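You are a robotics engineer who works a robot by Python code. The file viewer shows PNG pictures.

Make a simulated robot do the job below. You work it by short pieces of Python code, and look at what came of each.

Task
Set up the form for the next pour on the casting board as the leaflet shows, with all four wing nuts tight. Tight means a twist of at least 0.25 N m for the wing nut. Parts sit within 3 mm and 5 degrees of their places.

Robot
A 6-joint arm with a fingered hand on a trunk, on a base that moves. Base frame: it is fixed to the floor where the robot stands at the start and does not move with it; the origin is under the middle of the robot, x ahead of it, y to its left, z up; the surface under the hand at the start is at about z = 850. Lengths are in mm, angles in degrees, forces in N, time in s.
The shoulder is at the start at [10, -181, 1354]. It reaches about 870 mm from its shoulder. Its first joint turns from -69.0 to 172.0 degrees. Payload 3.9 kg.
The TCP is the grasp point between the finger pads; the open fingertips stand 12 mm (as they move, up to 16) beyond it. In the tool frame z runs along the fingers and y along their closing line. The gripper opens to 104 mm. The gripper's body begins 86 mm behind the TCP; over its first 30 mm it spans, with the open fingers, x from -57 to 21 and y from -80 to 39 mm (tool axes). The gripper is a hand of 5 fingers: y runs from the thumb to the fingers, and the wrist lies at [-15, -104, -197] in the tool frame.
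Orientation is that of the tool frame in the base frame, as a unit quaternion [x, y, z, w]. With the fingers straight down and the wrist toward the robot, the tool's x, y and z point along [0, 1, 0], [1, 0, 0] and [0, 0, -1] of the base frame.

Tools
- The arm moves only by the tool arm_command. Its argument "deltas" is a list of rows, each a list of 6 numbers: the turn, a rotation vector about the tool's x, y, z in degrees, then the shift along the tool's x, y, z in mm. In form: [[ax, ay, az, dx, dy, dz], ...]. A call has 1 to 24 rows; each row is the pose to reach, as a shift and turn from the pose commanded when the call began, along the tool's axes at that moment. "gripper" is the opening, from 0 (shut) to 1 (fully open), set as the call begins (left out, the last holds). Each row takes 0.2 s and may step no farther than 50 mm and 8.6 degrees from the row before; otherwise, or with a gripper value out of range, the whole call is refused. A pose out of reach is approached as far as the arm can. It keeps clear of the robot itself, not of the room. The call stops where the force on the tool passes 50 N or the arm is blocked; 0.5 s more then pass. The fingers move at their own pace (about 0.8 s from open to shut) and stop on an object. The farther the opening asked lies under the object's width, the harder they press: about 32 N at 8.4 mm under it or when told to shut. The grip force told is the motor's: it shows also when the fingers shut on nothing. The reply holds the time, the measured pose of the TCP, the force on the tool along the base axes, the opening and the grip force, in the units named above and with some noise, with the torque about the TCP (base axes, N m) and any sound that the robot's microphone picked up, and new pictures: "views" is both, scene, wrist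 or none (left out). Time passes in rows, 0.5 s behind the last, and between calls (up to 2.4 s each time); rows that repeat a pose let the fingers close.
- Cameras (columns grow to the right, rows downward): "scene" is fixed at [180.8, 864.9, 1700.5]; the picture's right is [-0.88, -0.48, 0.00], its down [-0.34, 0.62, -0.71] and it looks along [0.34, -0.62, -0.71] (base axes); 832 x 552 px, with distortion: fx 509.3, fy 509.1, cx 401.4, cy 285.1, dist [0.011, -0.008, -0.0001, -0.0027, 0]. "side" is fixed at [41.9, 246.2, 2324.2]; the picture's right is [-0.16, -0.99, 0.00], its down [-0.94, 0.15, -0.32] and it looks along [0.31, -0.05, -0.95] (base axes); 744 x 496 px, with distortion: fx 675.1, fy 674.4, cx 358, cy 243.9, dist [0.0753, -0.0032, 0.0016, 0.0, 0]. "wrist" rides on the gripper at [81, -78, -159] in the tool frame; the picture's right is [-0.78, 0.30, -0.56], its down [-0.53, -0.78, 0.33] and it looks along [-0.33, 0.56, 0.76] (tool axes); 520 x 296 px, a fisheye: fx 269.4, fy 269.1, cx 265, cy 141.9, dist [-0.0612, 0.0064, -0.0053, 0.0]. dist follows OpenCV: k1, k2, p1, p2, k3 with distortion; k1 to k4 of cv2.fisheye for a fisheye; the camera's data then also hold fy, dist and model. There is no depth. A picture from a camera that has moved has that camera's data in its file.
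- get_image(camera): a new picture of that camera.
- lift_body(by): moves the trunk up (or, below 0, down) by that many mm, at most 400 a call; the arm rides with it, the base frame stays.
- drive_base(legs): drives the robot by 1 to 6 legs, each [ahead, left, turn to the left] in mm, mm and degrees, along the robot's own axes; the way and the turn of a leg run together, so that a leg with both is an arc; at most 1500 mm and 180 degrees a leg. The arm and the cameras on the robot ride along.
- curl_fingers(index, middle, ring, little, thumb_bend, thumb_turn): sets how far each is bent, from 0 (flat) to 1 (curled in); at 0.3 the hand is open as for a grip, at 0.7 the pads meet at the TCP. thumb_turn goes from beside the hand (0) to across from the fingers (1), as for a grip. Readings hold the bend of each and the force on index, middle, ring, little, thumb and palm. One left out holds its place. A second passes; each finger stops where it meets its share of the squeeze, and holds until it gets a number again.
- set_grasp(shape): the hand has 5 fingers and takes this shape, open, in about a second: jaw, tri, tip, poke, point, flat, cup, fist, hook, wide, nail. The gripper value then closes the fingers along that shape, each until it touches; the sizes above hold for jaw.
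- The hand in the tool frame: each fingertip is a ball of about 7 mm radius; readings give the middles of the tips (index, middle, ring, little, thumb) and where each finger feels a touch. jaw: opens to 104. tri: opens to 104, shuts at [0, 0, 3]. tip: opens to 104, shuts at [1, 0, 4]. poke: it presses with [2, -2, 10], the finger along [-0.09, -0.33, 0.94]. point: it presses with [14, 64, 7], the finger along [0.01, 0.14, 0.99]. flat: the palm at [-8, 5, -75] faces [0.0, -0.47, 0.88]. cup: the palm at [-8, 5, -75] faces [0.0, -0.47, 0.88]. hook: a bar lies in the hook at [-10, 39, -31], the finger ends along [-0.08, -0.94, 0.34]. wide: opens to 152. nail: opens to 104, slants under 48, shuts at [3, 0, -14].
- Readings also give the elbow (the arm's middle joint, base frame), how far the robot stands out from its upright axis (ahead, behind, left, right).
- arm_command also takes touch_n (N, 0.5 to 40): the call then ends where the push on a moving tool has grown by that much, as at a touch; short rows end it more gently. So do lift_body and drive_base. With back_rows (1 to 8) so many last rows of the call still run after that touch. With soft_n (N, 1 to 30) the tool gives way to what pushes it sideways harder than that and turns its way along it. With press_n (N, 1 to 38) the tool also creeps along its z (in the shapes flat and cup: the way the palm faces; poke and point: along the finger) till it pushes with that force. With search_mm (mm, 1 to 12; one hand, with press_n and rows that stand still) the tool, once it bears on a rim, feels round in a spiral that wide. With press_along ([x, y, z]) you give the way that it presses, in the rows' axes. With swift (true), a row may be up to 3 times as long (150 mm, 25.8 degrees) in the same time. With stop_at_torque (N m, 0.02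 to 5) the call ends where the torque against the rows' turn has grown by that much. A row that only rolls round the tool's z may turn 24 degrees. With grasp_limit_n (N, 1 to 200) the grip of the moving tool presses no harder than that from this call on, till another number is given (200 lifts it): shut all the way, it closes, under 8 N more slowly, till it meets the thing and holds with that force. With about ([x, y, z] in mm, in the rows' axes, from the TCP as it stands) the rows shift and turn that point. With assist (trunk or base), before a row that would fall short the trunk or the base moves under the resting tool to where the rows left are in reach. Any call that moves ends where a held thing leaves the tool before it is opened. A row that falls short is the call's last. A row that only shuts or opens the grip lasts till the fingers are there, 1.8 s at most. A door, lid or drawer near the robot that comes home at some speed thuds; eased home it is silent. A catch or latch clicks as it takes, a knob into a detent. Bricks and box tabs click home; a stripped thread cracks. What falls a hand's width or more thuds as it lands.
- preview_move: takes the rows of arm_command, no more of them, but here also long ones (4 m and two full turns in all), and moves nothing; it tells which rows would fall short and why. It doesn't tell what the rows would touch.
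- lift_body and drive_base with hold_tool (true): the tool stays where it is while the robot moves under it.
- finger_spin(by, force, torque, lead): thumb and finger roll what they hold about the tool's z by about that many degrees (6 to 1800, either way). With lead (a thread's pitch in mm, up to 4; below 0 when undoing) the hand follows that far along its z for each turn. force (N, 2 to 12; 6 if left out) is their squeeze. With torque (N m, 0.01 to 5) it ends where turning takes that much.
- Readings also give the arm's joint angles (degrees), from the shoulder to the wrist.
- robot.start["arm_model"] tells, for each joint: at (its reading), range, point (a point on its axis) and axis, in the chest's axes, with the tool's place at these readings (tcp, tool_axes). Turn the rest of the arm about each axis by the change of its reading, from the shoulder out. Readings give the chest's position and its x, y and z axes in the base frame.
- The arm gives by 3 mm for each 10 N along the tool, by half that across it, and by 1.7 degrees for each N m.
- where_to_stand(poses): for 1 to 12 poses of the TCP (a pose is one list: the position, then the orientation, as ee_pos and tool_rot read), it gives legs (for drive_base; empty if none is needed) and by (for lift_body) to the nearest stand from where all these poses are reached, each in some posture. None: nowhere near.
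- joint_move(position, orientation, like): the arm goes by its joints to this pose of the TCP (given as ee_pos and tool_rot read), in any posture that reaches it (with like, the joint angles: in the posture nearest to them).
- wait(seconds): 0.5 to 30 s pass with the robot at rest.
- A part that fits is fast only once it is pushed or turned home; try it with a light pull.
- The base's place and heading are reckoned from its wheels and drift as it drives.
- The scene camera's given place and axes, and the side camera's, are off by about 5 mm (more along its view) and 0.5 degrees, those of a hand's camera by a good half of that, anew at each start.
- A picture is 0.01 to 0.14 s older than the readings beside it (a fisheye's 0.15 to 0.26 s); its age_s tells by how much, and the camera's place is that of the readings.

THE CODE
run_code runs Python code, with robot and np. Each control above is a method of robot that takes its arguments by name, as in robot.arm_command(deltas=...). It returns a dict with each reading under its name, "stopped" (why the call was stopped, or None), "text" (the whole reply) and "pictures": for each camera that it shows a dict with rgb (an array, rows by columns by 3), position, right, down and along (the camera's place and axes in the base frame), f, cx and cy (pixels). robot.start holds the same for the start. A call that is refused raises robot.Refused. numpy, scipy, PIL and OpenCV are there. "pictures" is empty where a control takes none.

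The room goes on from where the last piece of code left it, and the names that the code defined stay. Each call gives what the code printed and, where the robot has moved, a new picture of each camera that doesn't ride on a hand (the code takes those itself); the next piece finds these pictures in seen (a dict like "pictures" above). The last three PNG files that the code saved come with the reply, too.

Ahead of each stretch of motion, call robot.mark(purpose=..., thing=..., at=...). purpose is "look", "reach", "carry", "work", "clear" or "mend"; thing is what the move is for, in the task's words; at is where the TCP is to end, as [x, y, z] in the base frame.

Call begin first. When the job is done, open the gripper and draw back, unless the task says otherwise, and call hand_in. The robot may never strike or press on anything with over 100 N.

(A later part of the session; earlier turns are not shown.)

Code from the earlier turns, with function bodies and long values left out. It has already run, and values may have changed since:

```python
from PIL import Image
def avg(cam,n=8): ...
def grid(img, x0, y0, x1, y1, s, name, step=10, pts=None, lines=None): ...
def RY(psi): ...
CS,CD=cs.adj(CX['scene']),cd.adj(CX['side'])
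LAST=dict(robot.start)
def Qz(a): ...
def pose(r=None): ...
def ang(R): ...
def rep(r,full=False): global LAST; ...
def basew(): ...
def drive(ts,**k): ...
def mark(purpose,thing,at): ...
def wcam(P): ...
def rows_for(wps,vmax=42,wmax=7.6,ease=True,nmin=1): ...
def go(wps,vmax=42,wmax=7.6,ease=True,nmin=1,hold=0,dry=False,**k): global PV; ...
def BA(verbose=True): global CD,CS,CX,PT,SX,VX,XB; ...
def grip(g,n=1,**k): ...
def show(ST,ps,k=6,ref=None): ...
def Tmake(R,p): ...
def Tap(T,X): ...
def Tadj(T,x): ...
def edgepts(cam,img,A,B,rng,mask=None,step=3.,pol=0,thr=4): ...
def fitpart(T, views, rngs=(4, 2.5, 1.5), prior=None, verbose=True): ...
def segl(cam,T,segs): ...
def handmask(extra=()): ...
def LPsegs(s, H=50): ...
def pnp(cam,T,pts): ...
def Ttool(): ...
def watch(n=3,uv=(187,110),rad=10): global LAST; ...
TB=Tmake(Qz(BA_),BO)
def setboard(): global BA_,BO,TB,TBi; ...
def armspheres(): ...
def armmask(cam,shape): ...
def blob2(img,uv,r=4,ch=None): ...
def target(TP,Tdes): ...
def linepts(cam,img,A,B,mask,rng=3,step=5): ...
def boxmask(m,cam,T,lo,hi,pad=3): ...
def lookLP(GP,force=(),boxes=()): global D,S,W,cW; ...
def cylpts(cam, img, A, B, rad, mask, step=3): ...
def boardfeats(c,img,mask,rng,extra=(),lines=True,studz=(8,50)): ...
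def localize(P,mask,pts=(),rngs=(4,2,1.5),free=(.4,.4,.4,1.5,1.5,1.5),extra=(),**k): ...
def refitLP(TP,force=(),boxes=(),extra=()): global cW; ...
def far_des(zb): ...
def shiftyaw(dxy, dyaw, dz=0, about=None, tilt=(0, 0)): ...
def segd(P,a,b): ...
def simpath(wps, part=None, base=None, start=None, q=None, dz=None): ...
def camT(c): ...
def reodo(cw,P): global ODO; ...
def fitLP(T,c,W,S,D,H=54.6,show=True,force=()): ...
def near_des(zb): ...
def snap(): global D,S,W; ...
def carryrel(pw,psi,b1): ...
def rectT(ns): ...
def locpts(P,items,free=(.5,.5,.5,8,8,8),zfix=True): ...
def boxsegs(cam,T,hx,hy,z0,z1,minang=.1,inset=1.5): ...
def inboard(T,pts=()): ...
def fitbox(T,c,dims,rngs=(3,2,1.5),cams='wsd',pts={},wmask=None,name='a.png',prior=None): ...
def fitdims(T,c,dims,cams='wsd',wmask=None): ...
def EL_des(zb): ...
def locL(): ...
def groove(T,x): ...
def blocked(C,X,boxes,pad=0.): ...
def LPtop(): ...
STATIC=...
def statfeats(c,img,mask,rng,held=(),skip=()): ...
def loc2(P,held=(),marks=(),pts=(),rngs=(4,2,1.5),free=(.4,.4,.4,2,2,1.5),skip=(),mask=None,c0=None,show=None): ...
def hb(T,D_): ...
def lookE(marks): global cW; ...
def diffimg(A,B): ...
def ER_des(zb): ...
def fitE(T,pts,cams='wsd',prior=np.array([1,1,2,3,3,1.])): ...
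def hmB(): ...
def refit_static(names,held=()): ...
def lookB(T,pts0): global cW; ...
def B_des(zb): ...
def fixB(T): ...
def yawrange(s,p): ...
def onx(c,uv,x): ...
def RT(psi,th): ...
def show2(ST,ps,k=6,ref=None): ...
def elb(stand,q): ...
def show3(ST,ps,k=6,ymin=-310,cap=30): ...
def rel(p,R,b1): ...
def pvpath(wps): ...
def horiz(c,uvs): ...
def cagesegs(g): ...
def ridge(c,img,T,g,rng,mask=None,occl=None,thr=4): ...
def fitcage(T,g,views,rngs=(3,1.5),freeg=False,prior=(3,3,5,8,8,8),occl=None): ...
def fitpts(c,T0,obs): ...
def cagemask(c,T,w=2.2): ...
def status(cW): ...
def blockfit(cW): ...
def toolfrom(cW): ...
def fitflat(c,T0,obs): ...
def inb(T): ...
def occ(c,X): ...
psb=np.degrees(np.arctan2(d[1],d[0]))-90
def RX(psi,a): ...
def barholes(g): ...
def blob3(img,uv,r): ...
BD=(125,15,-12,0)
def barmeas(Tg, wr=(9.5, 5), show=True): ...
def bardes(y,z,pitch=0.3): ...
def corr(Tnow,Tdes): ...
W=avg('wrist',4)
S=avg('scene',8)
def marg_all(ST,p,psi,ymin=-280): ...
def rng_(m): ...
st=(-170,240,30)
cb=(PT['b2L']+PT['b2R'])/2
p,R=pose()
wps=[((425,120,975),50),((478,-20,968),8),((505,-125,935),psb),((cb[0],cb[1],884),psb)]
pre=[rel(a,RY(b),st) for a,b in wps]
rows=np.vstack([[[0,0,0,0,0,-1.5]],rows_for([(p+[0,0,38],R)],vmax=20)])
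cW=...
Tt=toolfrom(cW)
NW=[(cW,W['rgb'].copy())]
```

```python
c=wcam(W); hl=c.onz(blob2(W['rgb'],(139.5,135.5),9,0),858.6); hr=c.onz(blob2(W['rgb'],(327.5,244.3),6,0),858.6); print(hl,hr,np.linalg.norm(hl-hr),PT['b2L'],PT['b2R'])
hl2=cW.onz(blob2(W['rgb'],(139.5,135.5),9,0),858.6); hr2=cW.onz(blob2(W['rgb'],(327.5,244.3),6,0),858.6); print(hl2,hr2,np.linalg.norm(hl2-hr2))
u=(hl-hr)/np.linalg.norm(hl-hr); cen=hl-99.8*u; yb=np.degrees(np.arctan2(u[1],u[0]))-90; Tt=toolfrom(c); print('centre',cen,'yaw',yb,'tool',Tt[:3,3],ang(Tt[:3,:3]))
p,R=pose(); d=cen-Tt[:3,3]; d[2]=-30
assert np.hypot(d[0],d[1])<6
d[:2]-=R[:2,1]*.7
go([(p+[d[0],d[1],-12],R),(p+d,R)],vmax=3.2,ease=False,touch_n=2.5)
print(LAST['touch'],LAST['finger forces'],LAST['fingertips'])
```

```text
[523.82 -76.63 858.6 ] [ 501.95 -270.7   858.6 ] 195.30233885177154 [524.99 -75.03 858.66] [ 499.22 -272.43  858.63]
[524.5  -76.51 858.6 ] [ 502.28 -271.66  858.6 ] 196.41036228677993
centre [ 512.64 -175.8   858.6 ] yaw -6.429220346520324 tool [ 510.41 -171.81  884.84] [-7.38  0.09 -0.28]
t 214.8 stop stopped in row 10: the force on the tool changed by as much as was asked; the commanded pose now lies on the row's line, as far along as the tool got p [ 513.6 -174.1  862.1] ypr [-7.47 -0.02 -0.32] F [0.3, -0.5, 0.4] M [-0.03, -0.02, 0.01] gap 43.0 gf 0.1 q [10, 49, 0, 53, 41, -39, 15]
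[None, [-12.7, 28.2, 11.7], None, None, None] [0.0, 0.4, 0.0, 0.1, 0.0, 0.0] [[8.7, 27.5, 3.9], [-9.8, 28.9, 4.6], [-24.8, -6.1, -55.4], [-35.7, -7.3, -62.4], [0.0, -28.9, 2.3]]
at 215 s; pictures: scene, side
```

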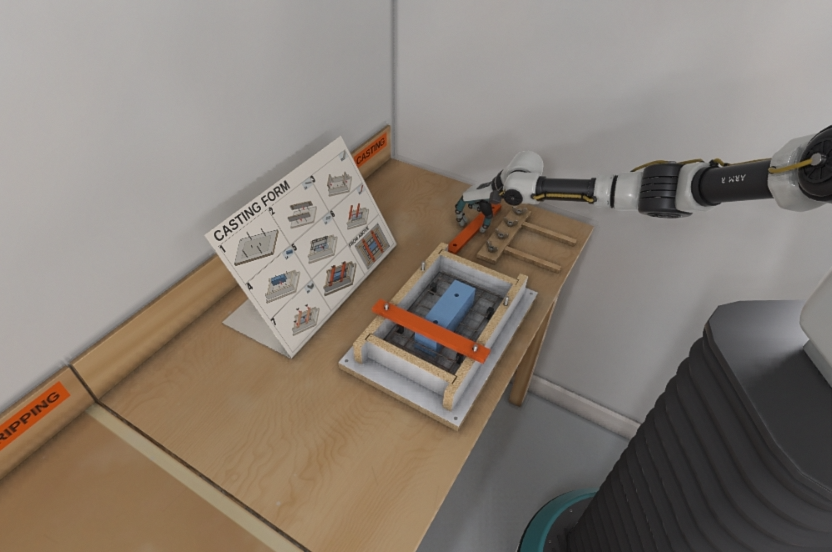

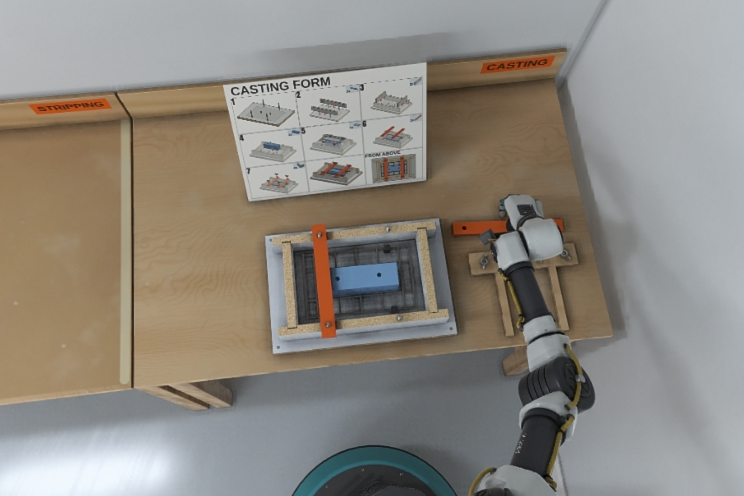

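```python
grip(0,2,grasp_limit_n=10); print(LAST['touch'])
W=avg('wrist',6); cq=wcam(W); NW.append((cq,W['rgb'].copy()))
Image.fromarray(W['rgb']).resize((1560,888),Image.BICUBIC).save('w.png')
h0=blob2(W['rgb'],(139,124),10,0); print(h0)
mark('carry','orange bar',(428,110,936))
p,R=pose()
go([(p+[0,0,24],R)],vmax=9,hold=1)
W=avg('wrist',4); k0=blob3(W['rgb'],h0,10); print(k0,LAST['touch'],LAST['finger forces'])
wp=[((512,-160,935),R),((497,-85,975),RX(8,0)),((455,35,976),RX(55,0)),((428,112,968),RX(86,0))]
simpath(wp)
```

```text
t 216.5 stop None p [ 513.3 -173.9  862.5] ypr [-7.55 -0.11 -0.4 ] F [0.1, 0.0, -1.1] M [0.0, -0.01, 0.02] gap 23.8 gf 9.8 q [9, 50, 0, 54, 41, -39, 15]
[[9.2, 18.0, 4.3], [-9.4, 18.9, 4.2], [-25.1, -6.5, -62.5], [-36.5, -7.8, -68.1], [0.3, -22.2, 3.0]] [5.3, 5.0, 0.1, 0.1, 10.2, 0.1]
[[8.8, 14.2, 4.0], [-9.2, 14.0, 4.0], None, None, [0.2, -15.0, 3.4]]
[139.7  120.86]
t 217.7 stop None p [ 512.3 -175.   886.4] ypr [-7.55 -0.11 -0.4 ] F [-0.1, 0.3, -0.2] M [0.01, 0.01, -0.02] gap 23.8 gf 10.0 q [5, 53, 0, 60, 42, -41, 20]
[139.24 121.67] [[8.6, 13.9, 4.0], [-8.3, 13.9, 4.6], None, None, [0.1, -16.4, 3.2]] [5.1, 5.0, 0.0, 0.0, 10.2, 0.1]
[ 512. -168.  911.] -8 True [1, 57, 0, 65, 44, -43, 24] m 63 elbow [  99. -130. 1171.] part-link -1
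[ 512. -160.  935.] -8 True [-3, 61, 0, 71, 45, -44, 30] m 63 elbow [  96. -145. 1187.] part-link -1
[ 504. -122.  955.] 0 True [-8, 65, 0, 80, 49, -44, 30] m 58 elbow [  90. -162. 1210.] part-link -1
[497. -85. 975.] 8 True [-12, 70, 0, 87, 54, -43, 28] m 54 elbow [  92. -173. 1233.] part-link -1
[476. -25. 976.] 32 True [-11, 70, 0, 92, 70, -43, 0] m 52 elbow [  95. -172. 1236.] part-link -1
[455.  35. 976.] 55 True [0, 63, 0, 92, 79, -57, -28] m 52 elbow [ 104. -147. 1200.] part-link -1
[442.  74. 972.] 70 True [8, 56, 0, 90, 80, -70, -43] m 45 elbow [ 116. -115. 1169.] part-link -1
[428. 112. 968.] 86 True [15, 47, 0, 88, 78, -83, -56] m 32 elbow [ 130.  -73. 1143.] part-link -1
at 218 s; pictures: scene, side, w.png
```

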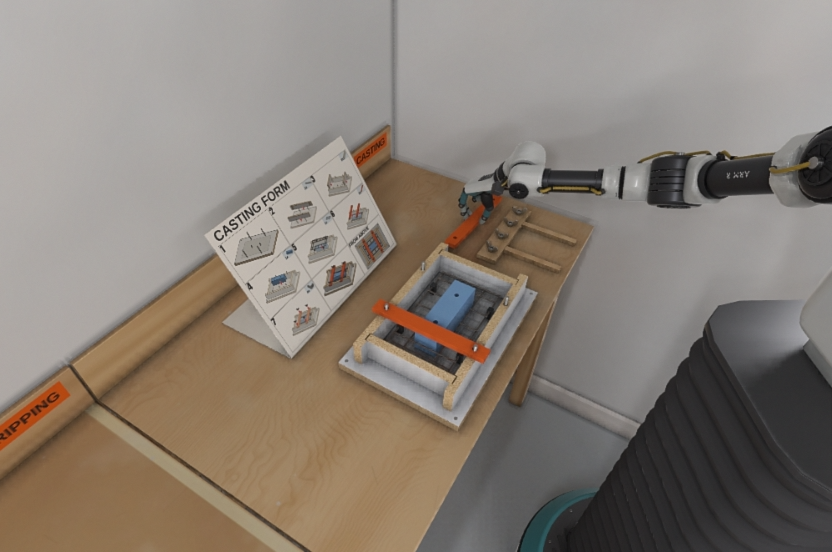

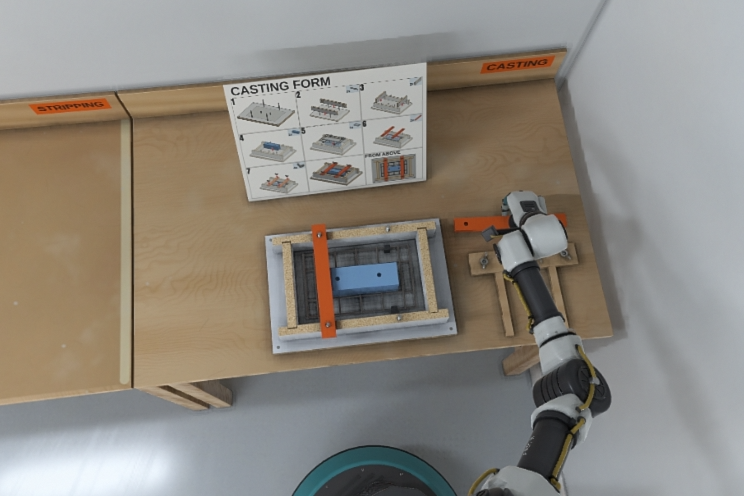

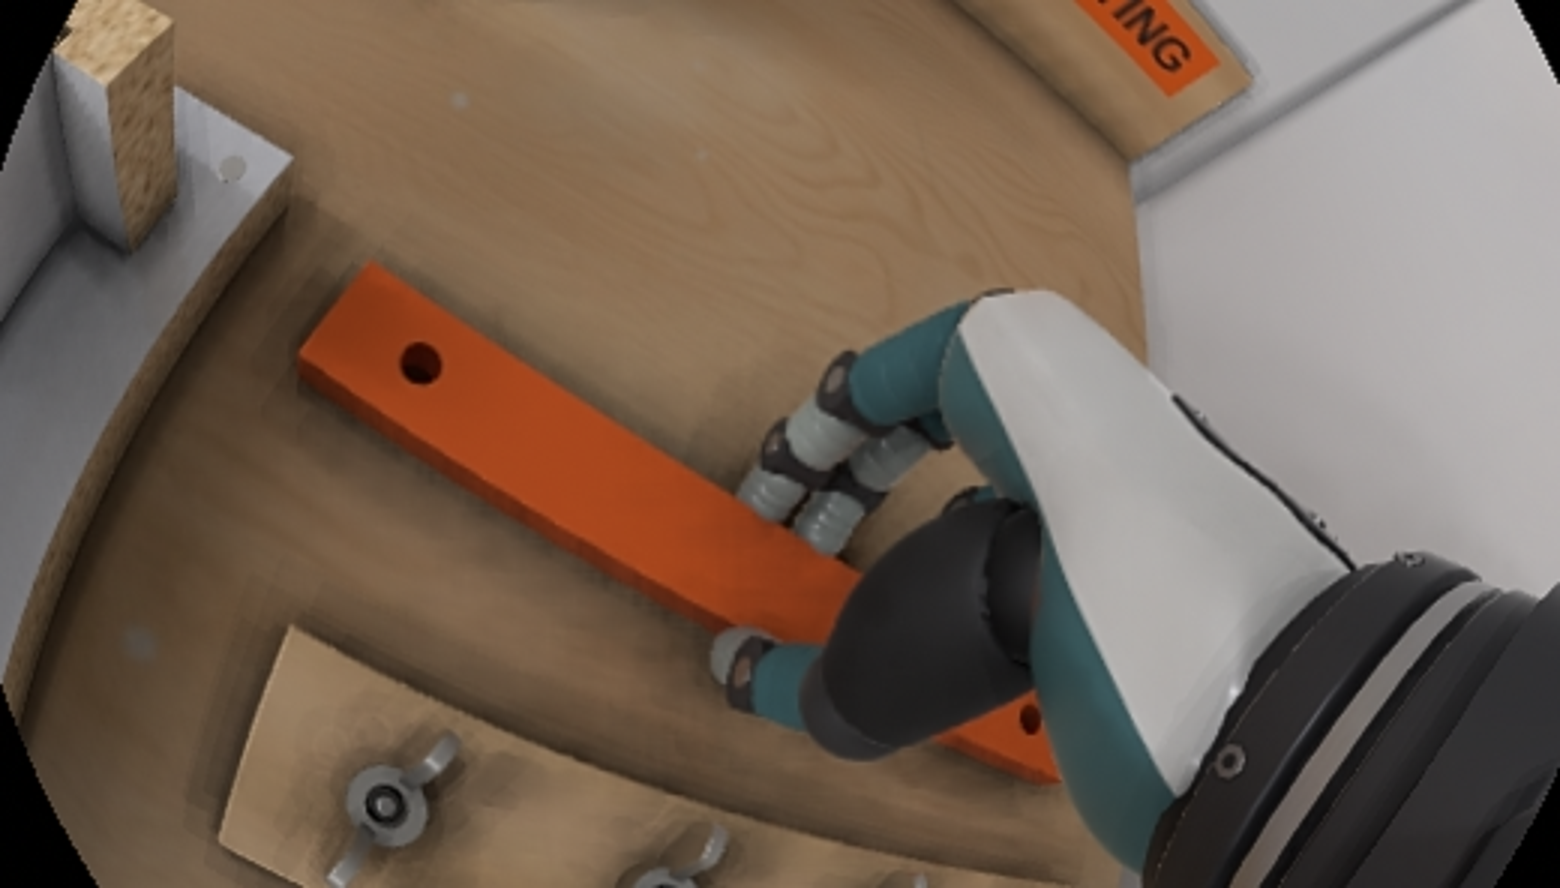

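```python
go(wp,vmax=36,wmax=7,hold=3)
W=avg('wrist',8);S=avg('scene',12); D=avg('side',12)
WH=[(139.2,122),(345,238.5)]
Tg=camT(wcam(W))@np.linalg.inv(camT(cW))@Tmake(Qz(0),[0,0,0]) if False else None
Tt=toolfrom(wcam(W)); Tg=Tt@Tmake(np.diag([1.,-1,-1]),[0,-.3,0]); inb(Tg)
grid(S['rgb'],400,240,530,330,9,'a.png',pts=CS.proj(Tap(Tg,np.array([[99.8,0,0],[-99.8,0,0.]]))))
grid(D['rgb'],365,205,425,337,8,'b.png',pts=CD.proj(Tap(Tg,np.array([[99.8,0,0],[-99.8,0,0.]]))))
Image.fromarray(W['rgb']).resize((1560,888),Image.BICUBIC).save('w.png')
```

```text
t 221.8 stop None p [427.1 111.5 970.1] ypr [86.3   0.11 -0.12] F [0.0, 0.4, -0.1] M [-0.02, 0.02, -0.05] gap 24.0 gf 9.7 q [16, 46, 0, 88, 76, -84, -55]
in board [ -0.3 -73.9 103. ] [179.4    0.02   0.05]
at 222 s; pictures: scene, side, a.png, b.png, w.png
```

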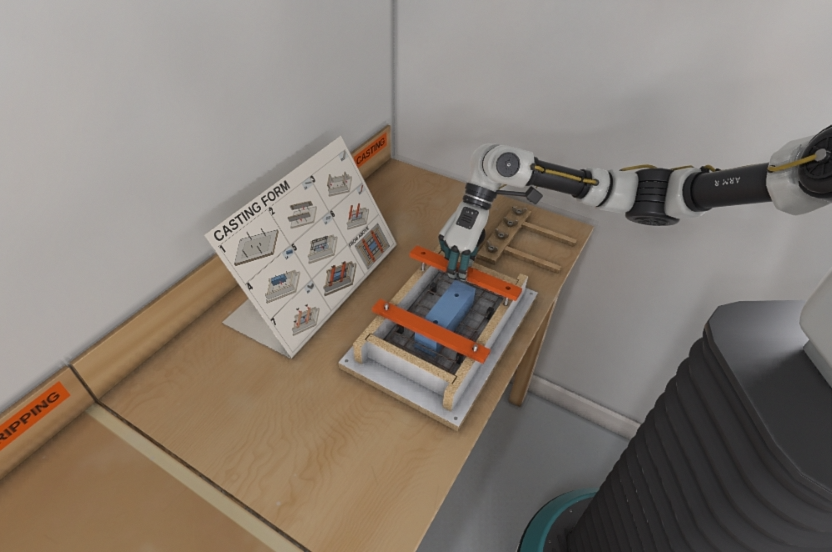

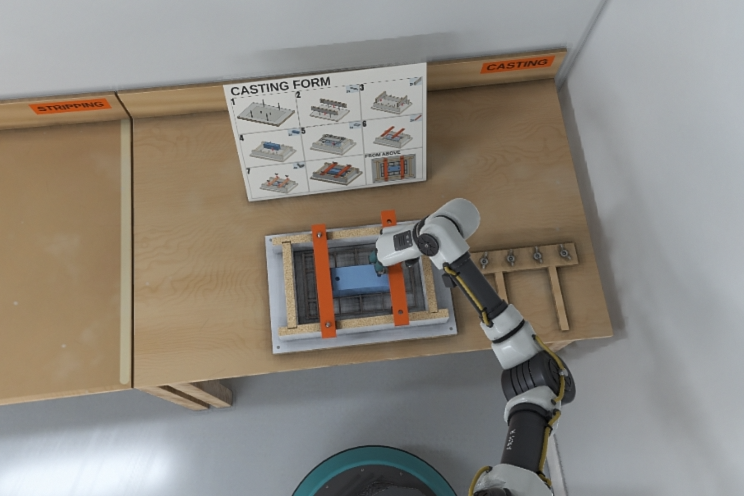

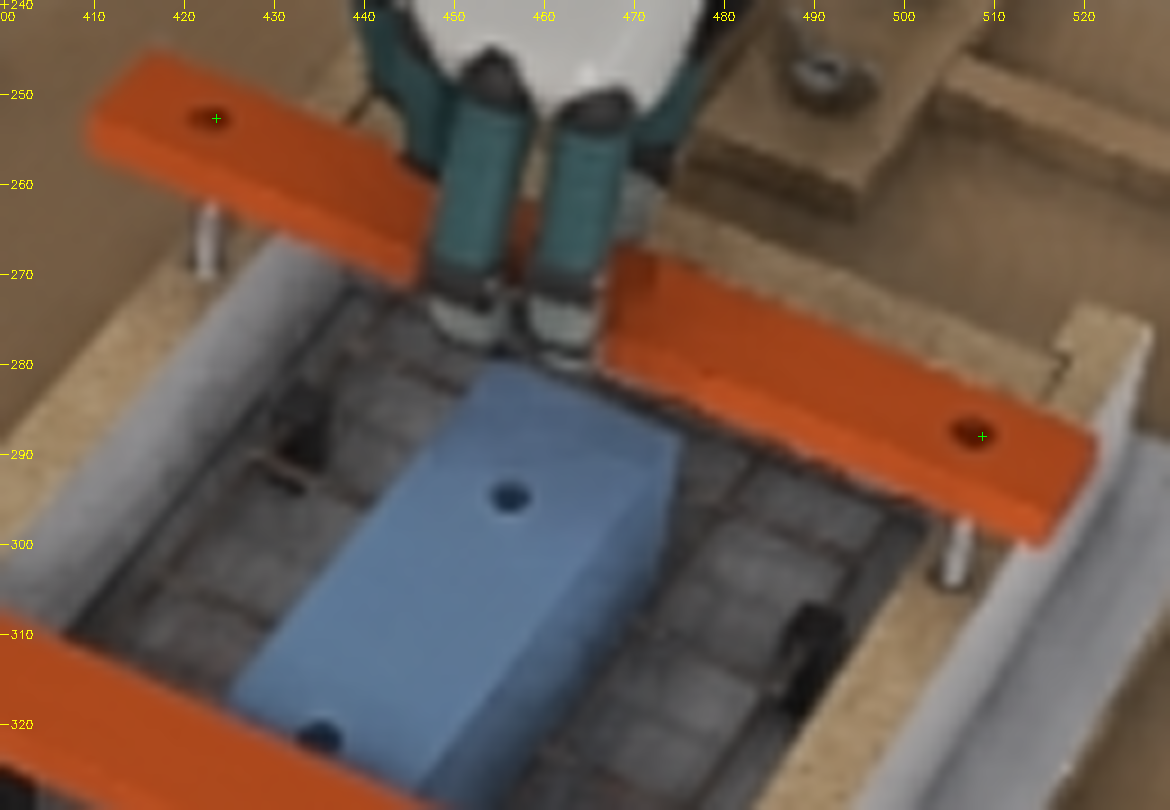

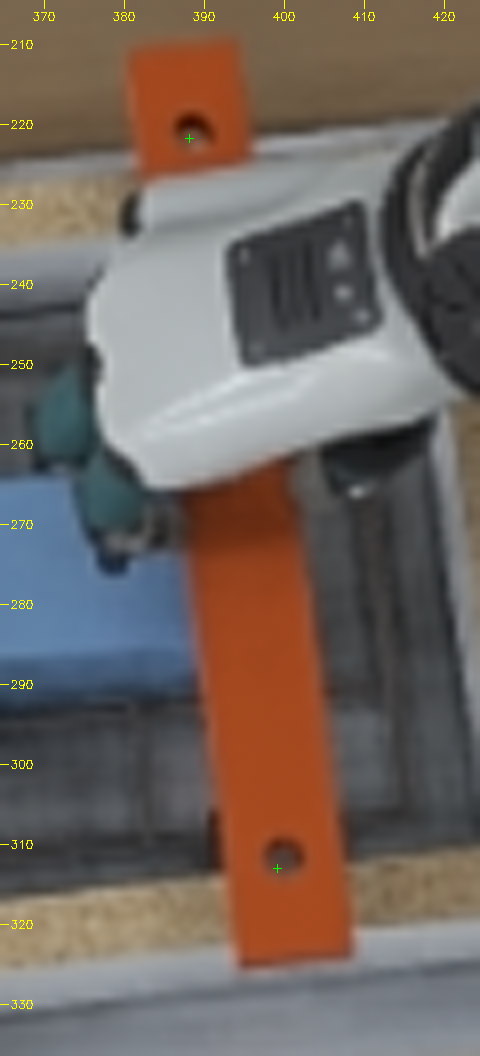

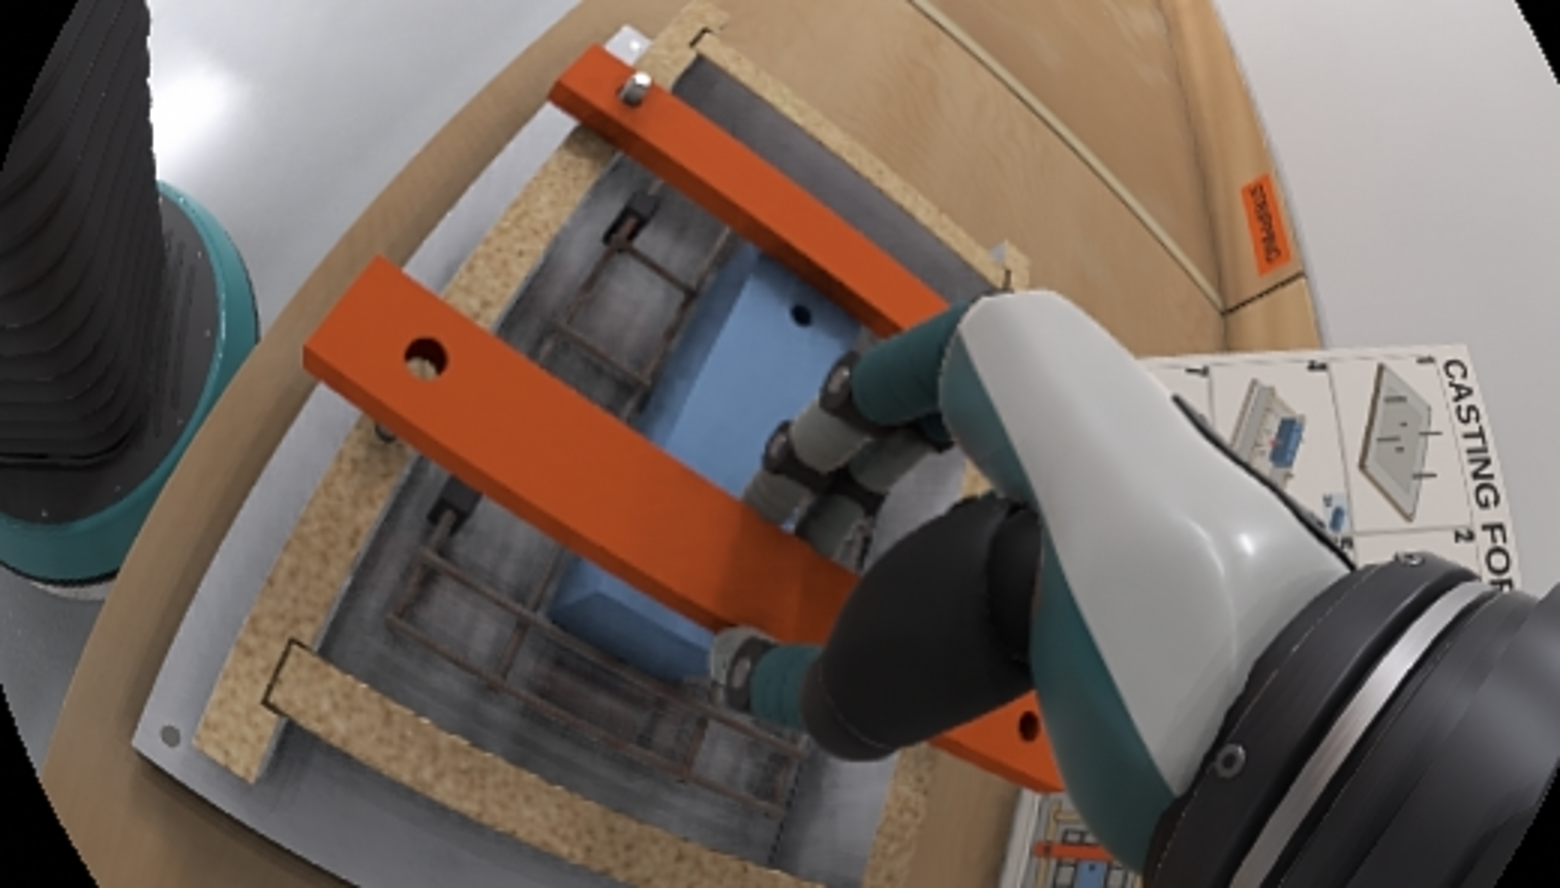

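```python
WH=[(141.6,119.2),(342.5,241.5)]
Tg=TB@Tmake(Qz(179.3),[2,-75,103]); Tbar,cW=barmeas(Tg,wr=(9.5,0))
Tbar,cW=barmeas(Tbar,wr=(9.5,0)); reodo(cW,W)
Td=bardes(-75.05,91,0)
go([corr(Tbar,Td)],vmax=4,hold=3,touch_n=4)
W=avg('wrist',8);S=avg('scene',12); D=avg('side',12)
Tbar,cW=barmeas(Td,wr=(9.5,0)); print(blob3(W['rgb'],WH[0],9.5))
grid(W['rgb'],110,95,170,145,12,'a.png',pts=cW.proj(np.array([PT['sNR'],Tap(Tbar,np.array([99.8,0,0])),Tap(Tbar,np.array([99.8,0,-12]))])))
```

```text
loc n 391 adj [-0.03 -0.03  0.12  0.82  3.5  -0.26] med 0.38 pts []
fit n 311 med 0.49 sd [0.24 0.09 0.04 0.09 0.06 0.13]
[array([ 0.24, -0.28])]
[array([-0.36, -0.01])]
[array([-0.61, -0.36]), array([ 0.48, -0.43])]
holes in board [[-96.86, -73.91, 101.16], [102.7, -77.5, 99.4]] roll [178.97  -0.51   1.43]
 tri [-97.42 -75.11 100.31]
loc n 389 adj [-0.04 -0.04  0.11  0.73  3.61 -0.25] med 0.37 pts []
fit n 311 med 0.52 sd [0.24 0.09 0.04 0.09 0.06 0.13]
[array([ 0.24, -0.29])]
[array([-0.35, -0.01])]
[array([-0.58, -0.36]), array([ 0.5 , -0.41])]
holes in board [[-96.87, -73.95, 101.12], [102.69, -77.55, 99.32]] roll [178.97  -0.52   1.41]
 tri [-97.42 -75.11 100.31]
ODO [-5.18 -5.75 -0.4 ] dz -0.49
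t 223.4 stop None p [426.4 109.9 960.8] ypr [87.07  1.35 -0.73] F [0.3, 0.3, -1.3] M [-0.02, 0.03, 0.0] gap 21.6 gf 10.3 q [15, 46, 0, 88, 78, -82, -58]
loc n 378 adj [-0.09 -0.2   0.08 -2.8  -0.1   1.53] med 0.35 pts []
fit n 314 med 0.47 sd [0.23 0.09 0.04 0.08 0.06 0.13]
[array([-0.09, -0.42])]
[array([-0.22,  0.82]), array([-1.27,  2.63])]
[array([-0.02,  0.  ]), array([-0.1 , -0.31])]
holes in board [[-99.86, -75.16, 89.71], [99.73, -73.78, 90.85]] roll [-179.6     0.33   -0.55]
 tri [-100.18  -74.98   92.28]
 tri [ 96.08 -73.04 100.43]
[140.6  120.73]
at 223 s; pictures: scene, side, a.png
```

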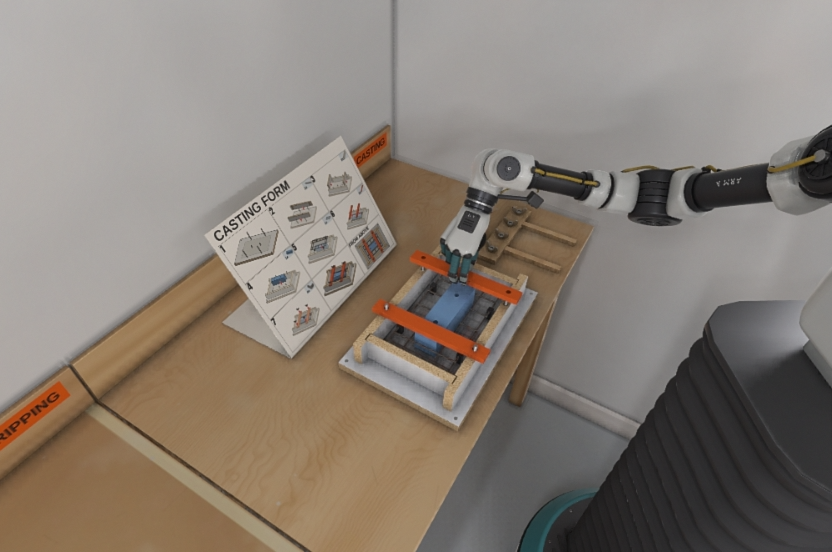

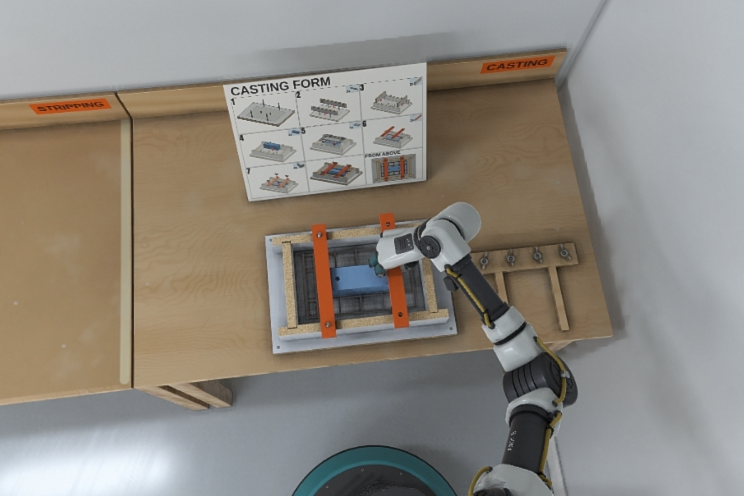

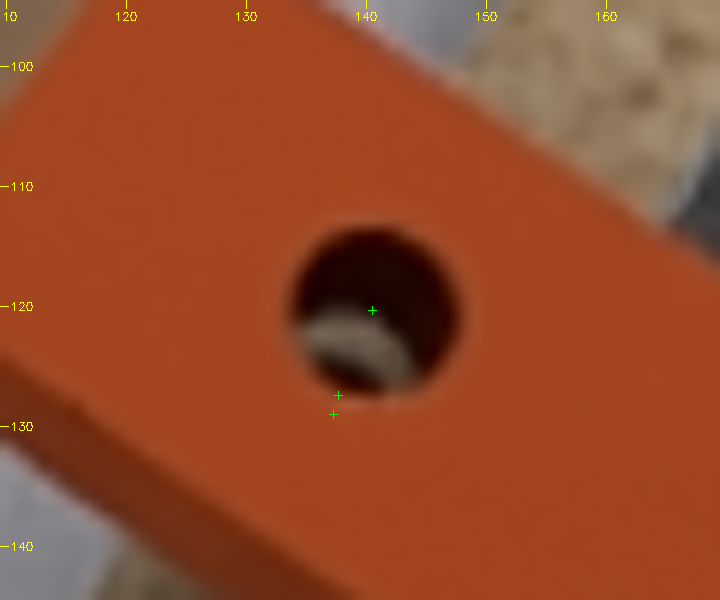

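```python
go([shiftyaw((.1,-.55),-.4,-2,about=(0,-75,0)),shiftyaw((.1,-.55),-.4,-8.5,about=(0,-75,0))],vmax=1.6,ease=False,hold=1,touch_n=3)
W=avg('wrist',4);S=avg('scene',8); D=avg('side',8); WH=[(140.6,120.7),None]
Tbar,cW=barmeas(bardes(-75,83,0),wr=(9.5,0)); print(blob3(W['rgb'],WH[0],9.5),LAST['finger forces'])
grid(W['rgb'],110,95,170,145,12,'a.png',pts=cW.proj(np.array([PT['sNR']])))
```

```text
t 225.0 stop None p [427.6 110.4 951.8] ypr [87.07  1.35 -0.73] F [-0.2, 0.2, -0.3] M [-0.02, 0.01, 0.02] gap 21.6 gf 9.9 q [15, 45, 0, 86, 77, -82, -59]
loc n 383 adj [-0.11 -0.12  0.12 -0.54 -0.96 -0.14] med 0.32 pts []
fit n 316 med 0.36 sd [0.23 0.09 0.04 0.08 0.06 0.13]
[array([-0.05, -0.43])]
[array([0.03, 0.17])]
[array([ 0.06, -0.05]), array([ 0.02, -0.26])]
holes in board [[-99.47, -74.77, 80.3], [100.12, -74.03, 81.17]] roll [-179.79    0.25   -0.69]
 tri [-99.53 -74.57  80.91]
[140.71 120.47] [5.3, 4.8, 0.0, 0.1, 10.1, 0.0]
at 225 s; pictures: scene, side, a.png
```

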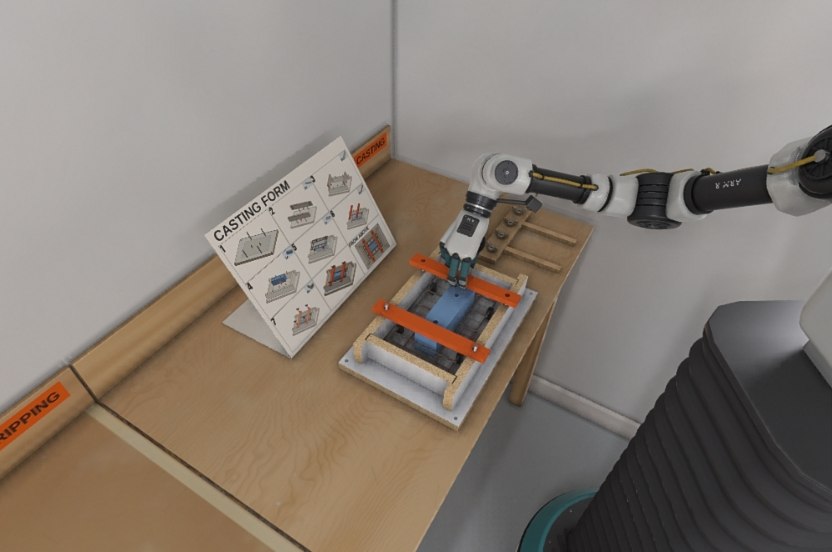

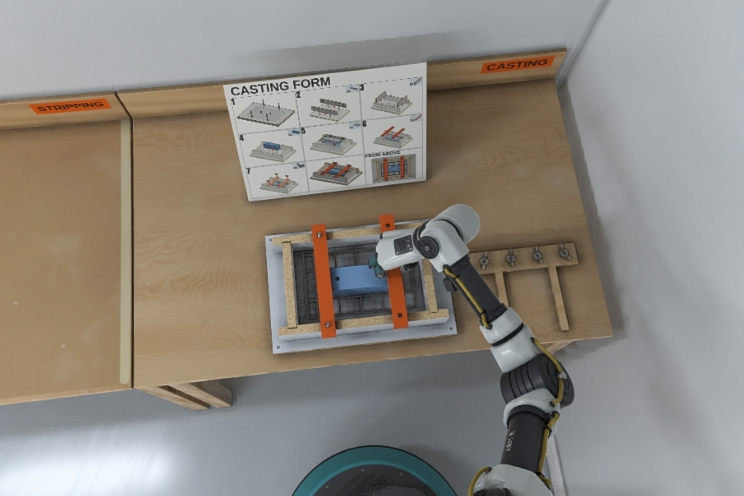

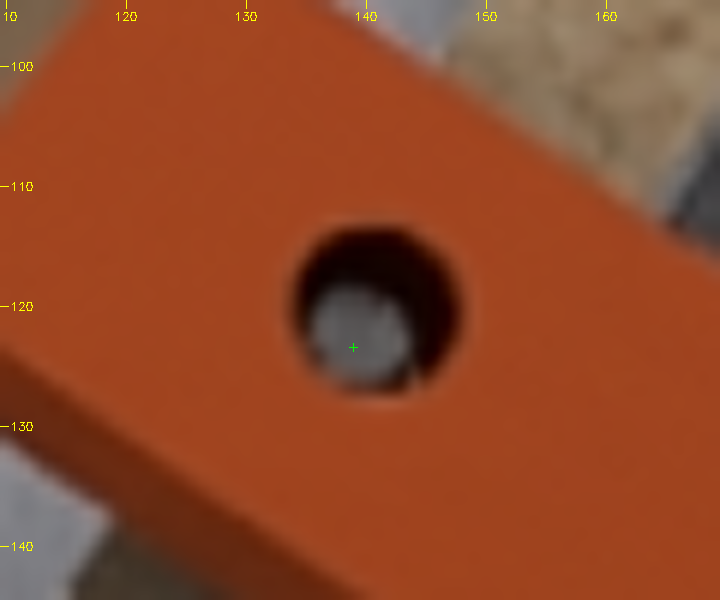

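```python
go([shiftyaw((-.2,-.4),0,-17,about=(0,-75,0))],vmax=2.4,ease=False,touch_n=4)
print(LAST['touch'],LAST['finger forces'])
W=avg('wrist',8);S=avg('scene',12); D=avg('side',12)
Tg=bardes(-75,66.5,0); cW=loc2(W,held=[hb(Tg,BD)],rngs=(6,3,1.5),free=(.4,.4,.4,3,3,2))
Tbar=fitbox(Tg,cW,BD,rngs=(3,1.5)); inb(Tbar); print(Tap(TBi@Tbar,np.array([[99.8,0,0],[-99.8,0,0.]])))
print('tcp by cam',toolfrom(cW)[:3,3],pose()[0])
grid(W['rgb'],110,90,170,140,14,'a.png',pts=cW.proj(np.array([PT['sNR']])))
grid(W['rgb'],180,0,240,50,14,'b.png',pts=cW.proj(np.array([PT['sNL']])))
grid(S['rgb'],455,330,495,365,22,'c.png',pts=CS.proj(np.array([PT['sNL']])))
```

```text
t 227.0 stop None p [428.6 108.7 935.6] ypr [87.07  1.35 -0.84] F [0.1, 1.4, 2.3] M [-0.06, 0.02, 0.0] gap 21.6 gf 9.6 q [15, 44, 0, 84, 76, -81, -61]
[[7.8, 13.7, 4.2], [-9.1, 13.8, 4.4], None, None, [-0.4, -16.2, 4.2]] [5.6, 4.9, 0.1, 0.1, 10.3, 0.0]
loc n 387 adj [-0.03 -0.   -0.03  0.42 -0.39  0.69] med 0.31 pts []
fit n 306 med 0.35 sd [0.23 0.1  0.04 0.1  0.06 0.14]
in board [  0.4 -75.8  66.1] [-179.92    0.08   -0.34]
[[-99.44 -75.91  65.93]
 [100.16 -75.62  66.19]]
tcp by cam [428.21 108.76 934.72] [428.62 108.71 935.6 ]
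at 227 s; pictures: scene, side, a.png, b.png, c.png
```

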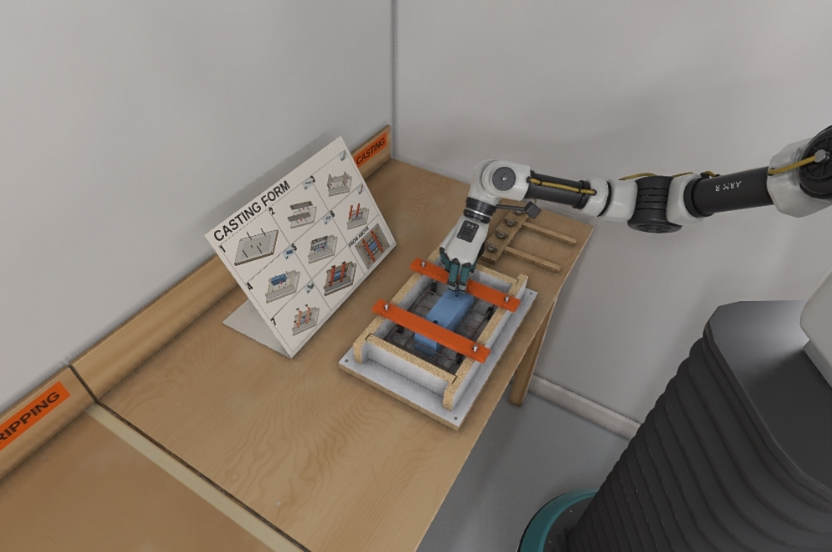

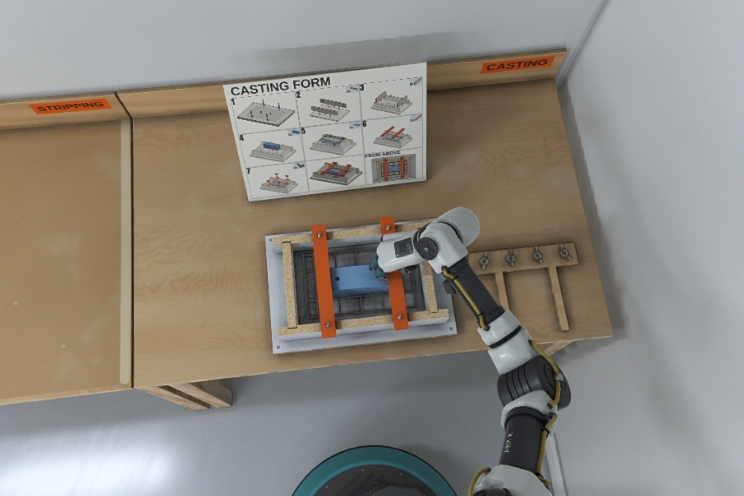

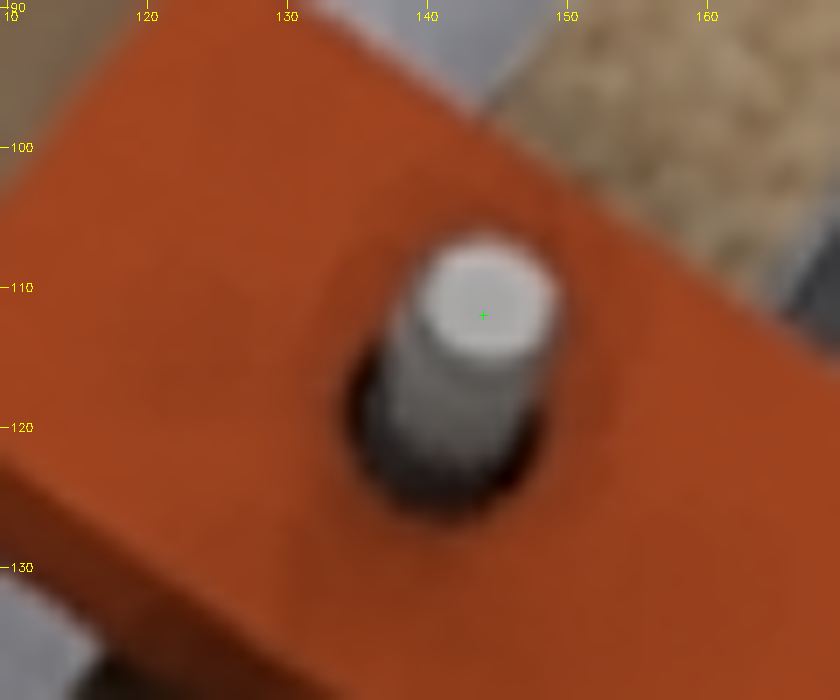

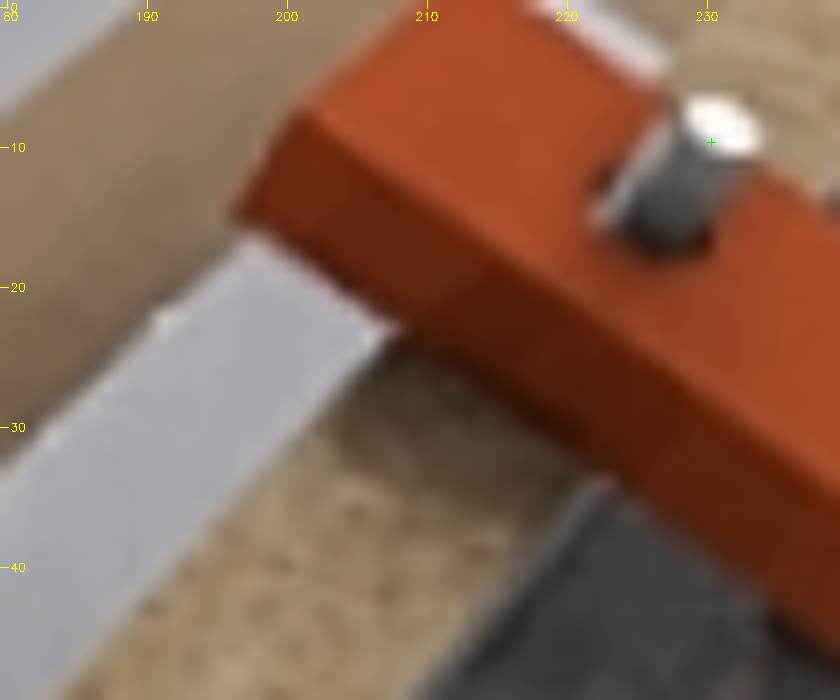

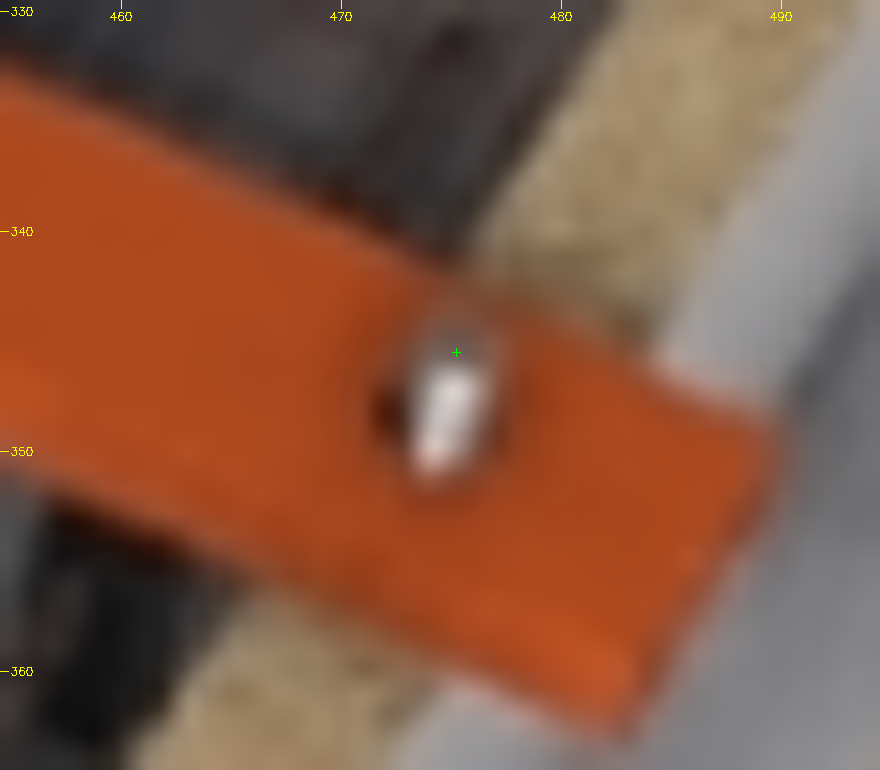

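```python
STATIC['barR']=hb(bardes(-75.6,66.3,0),BD); reodo(cW,W)
D=avg('side',24); grid(D['rgb'],468,238,584,282,12,'a.png',pts=CD.proj(np.array([PT[k] for k in ('n1','n2','n3','n4')])))
c,img=NW[0]
for z in (876,): print([c.onz(uv,z).round(1) for uv in [(152,243),(117,286.5)]])
c2,img2=NW[1]; grid(img2,95,225,175,296,14,'b.png')
p,R=pose()
wp=[(p+[0,0,36],R),((440,30,968),40),((445,-50,950),-30),((437,-95,915),-95),((436,-101,900),-102),((436,-101,871),-102)]
simpath(wp); print(pvpath(wp))
```

```text
ODO [-4.82 -4.87 -0.41] dz -0.12
[array([ 452.7, -109.7,  876. ]), array([416.2, -94.9, 876. ])]
[429. 110. 954.] 87 True [14, 47, 0, 86, 79, -81, -59] m 34 elbow [ 129.  -76. 1140.] part-link -1
[429. 110. 972.] 87 True [14, 49, 0, 88, 81, -81, -57] m 34 elbow [ 131.  -83. 1148.] part-link -1
[434.  70. 970.] 64 True [0, 60, 0, 96, 79, -60, -33] m 48 elbow [ 103. -142. 1185.] part-link -1
[440.  30. 968.] 40 True [-15, 69, 0, 102, 66, -42, 2] m 42 elbow [  89. -178. 1231.] part-link -1
[442. -10. 959.] 5 True [-21, 67, 0, 104, 32, -49, 54] m 40 elbow [  70. -182. 1219.] part-link -1
[445. -50. 950.] -30 True [-10, 53, 0, 100, 17, -74, 75] m 41 elbow [  63. -140. 1150.] part-link -1
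[441. -72. 932.] -62 True [3, 41, 0, 88, 4, -93, 90] m 22 elbow [  82.  -74. 1103.] part-link -1
[437. -95. 915.] -95 True [17, 36, 0, 70, -1, -104, 109] m 11 elbow [ 122.  -23. 1102.] part-link -1
[436. -98. 908.] -98 True [18, 35, 0, 66, -1, -104, 112] m 11 elbow [ 127.  -16. 1103.] part-link -1
[ 436. -101.  900.] -102 True [20, 34, 0, 63, -1, -103, 114] m 12 elbow [ 133.  -10. 1104.] part-link -1
[ 436. -101.  886.] -102 True [20, 33, 0, 60, -2, -101, 114] m 14 elbow [ 133.   -4. 1102.] part-link -1
[ 436. -101.  871.] -102 True [21, 32, 0, 56, -3, -98, 115] m 17 elbow [ 134.    2. 1101.] part-link -1
every row is in reach
fingertips at the last pose, as now bent (base frame): [[445.0, -114.0, 865.0], [428.0, -111.0, 865.0], [417.0, -86.0, 935.0], [406.0, -81.0, 940.0], [445.0, -73.0, 865.0]]
at 227 s; pictures: scene, side, a.png, b.png
```

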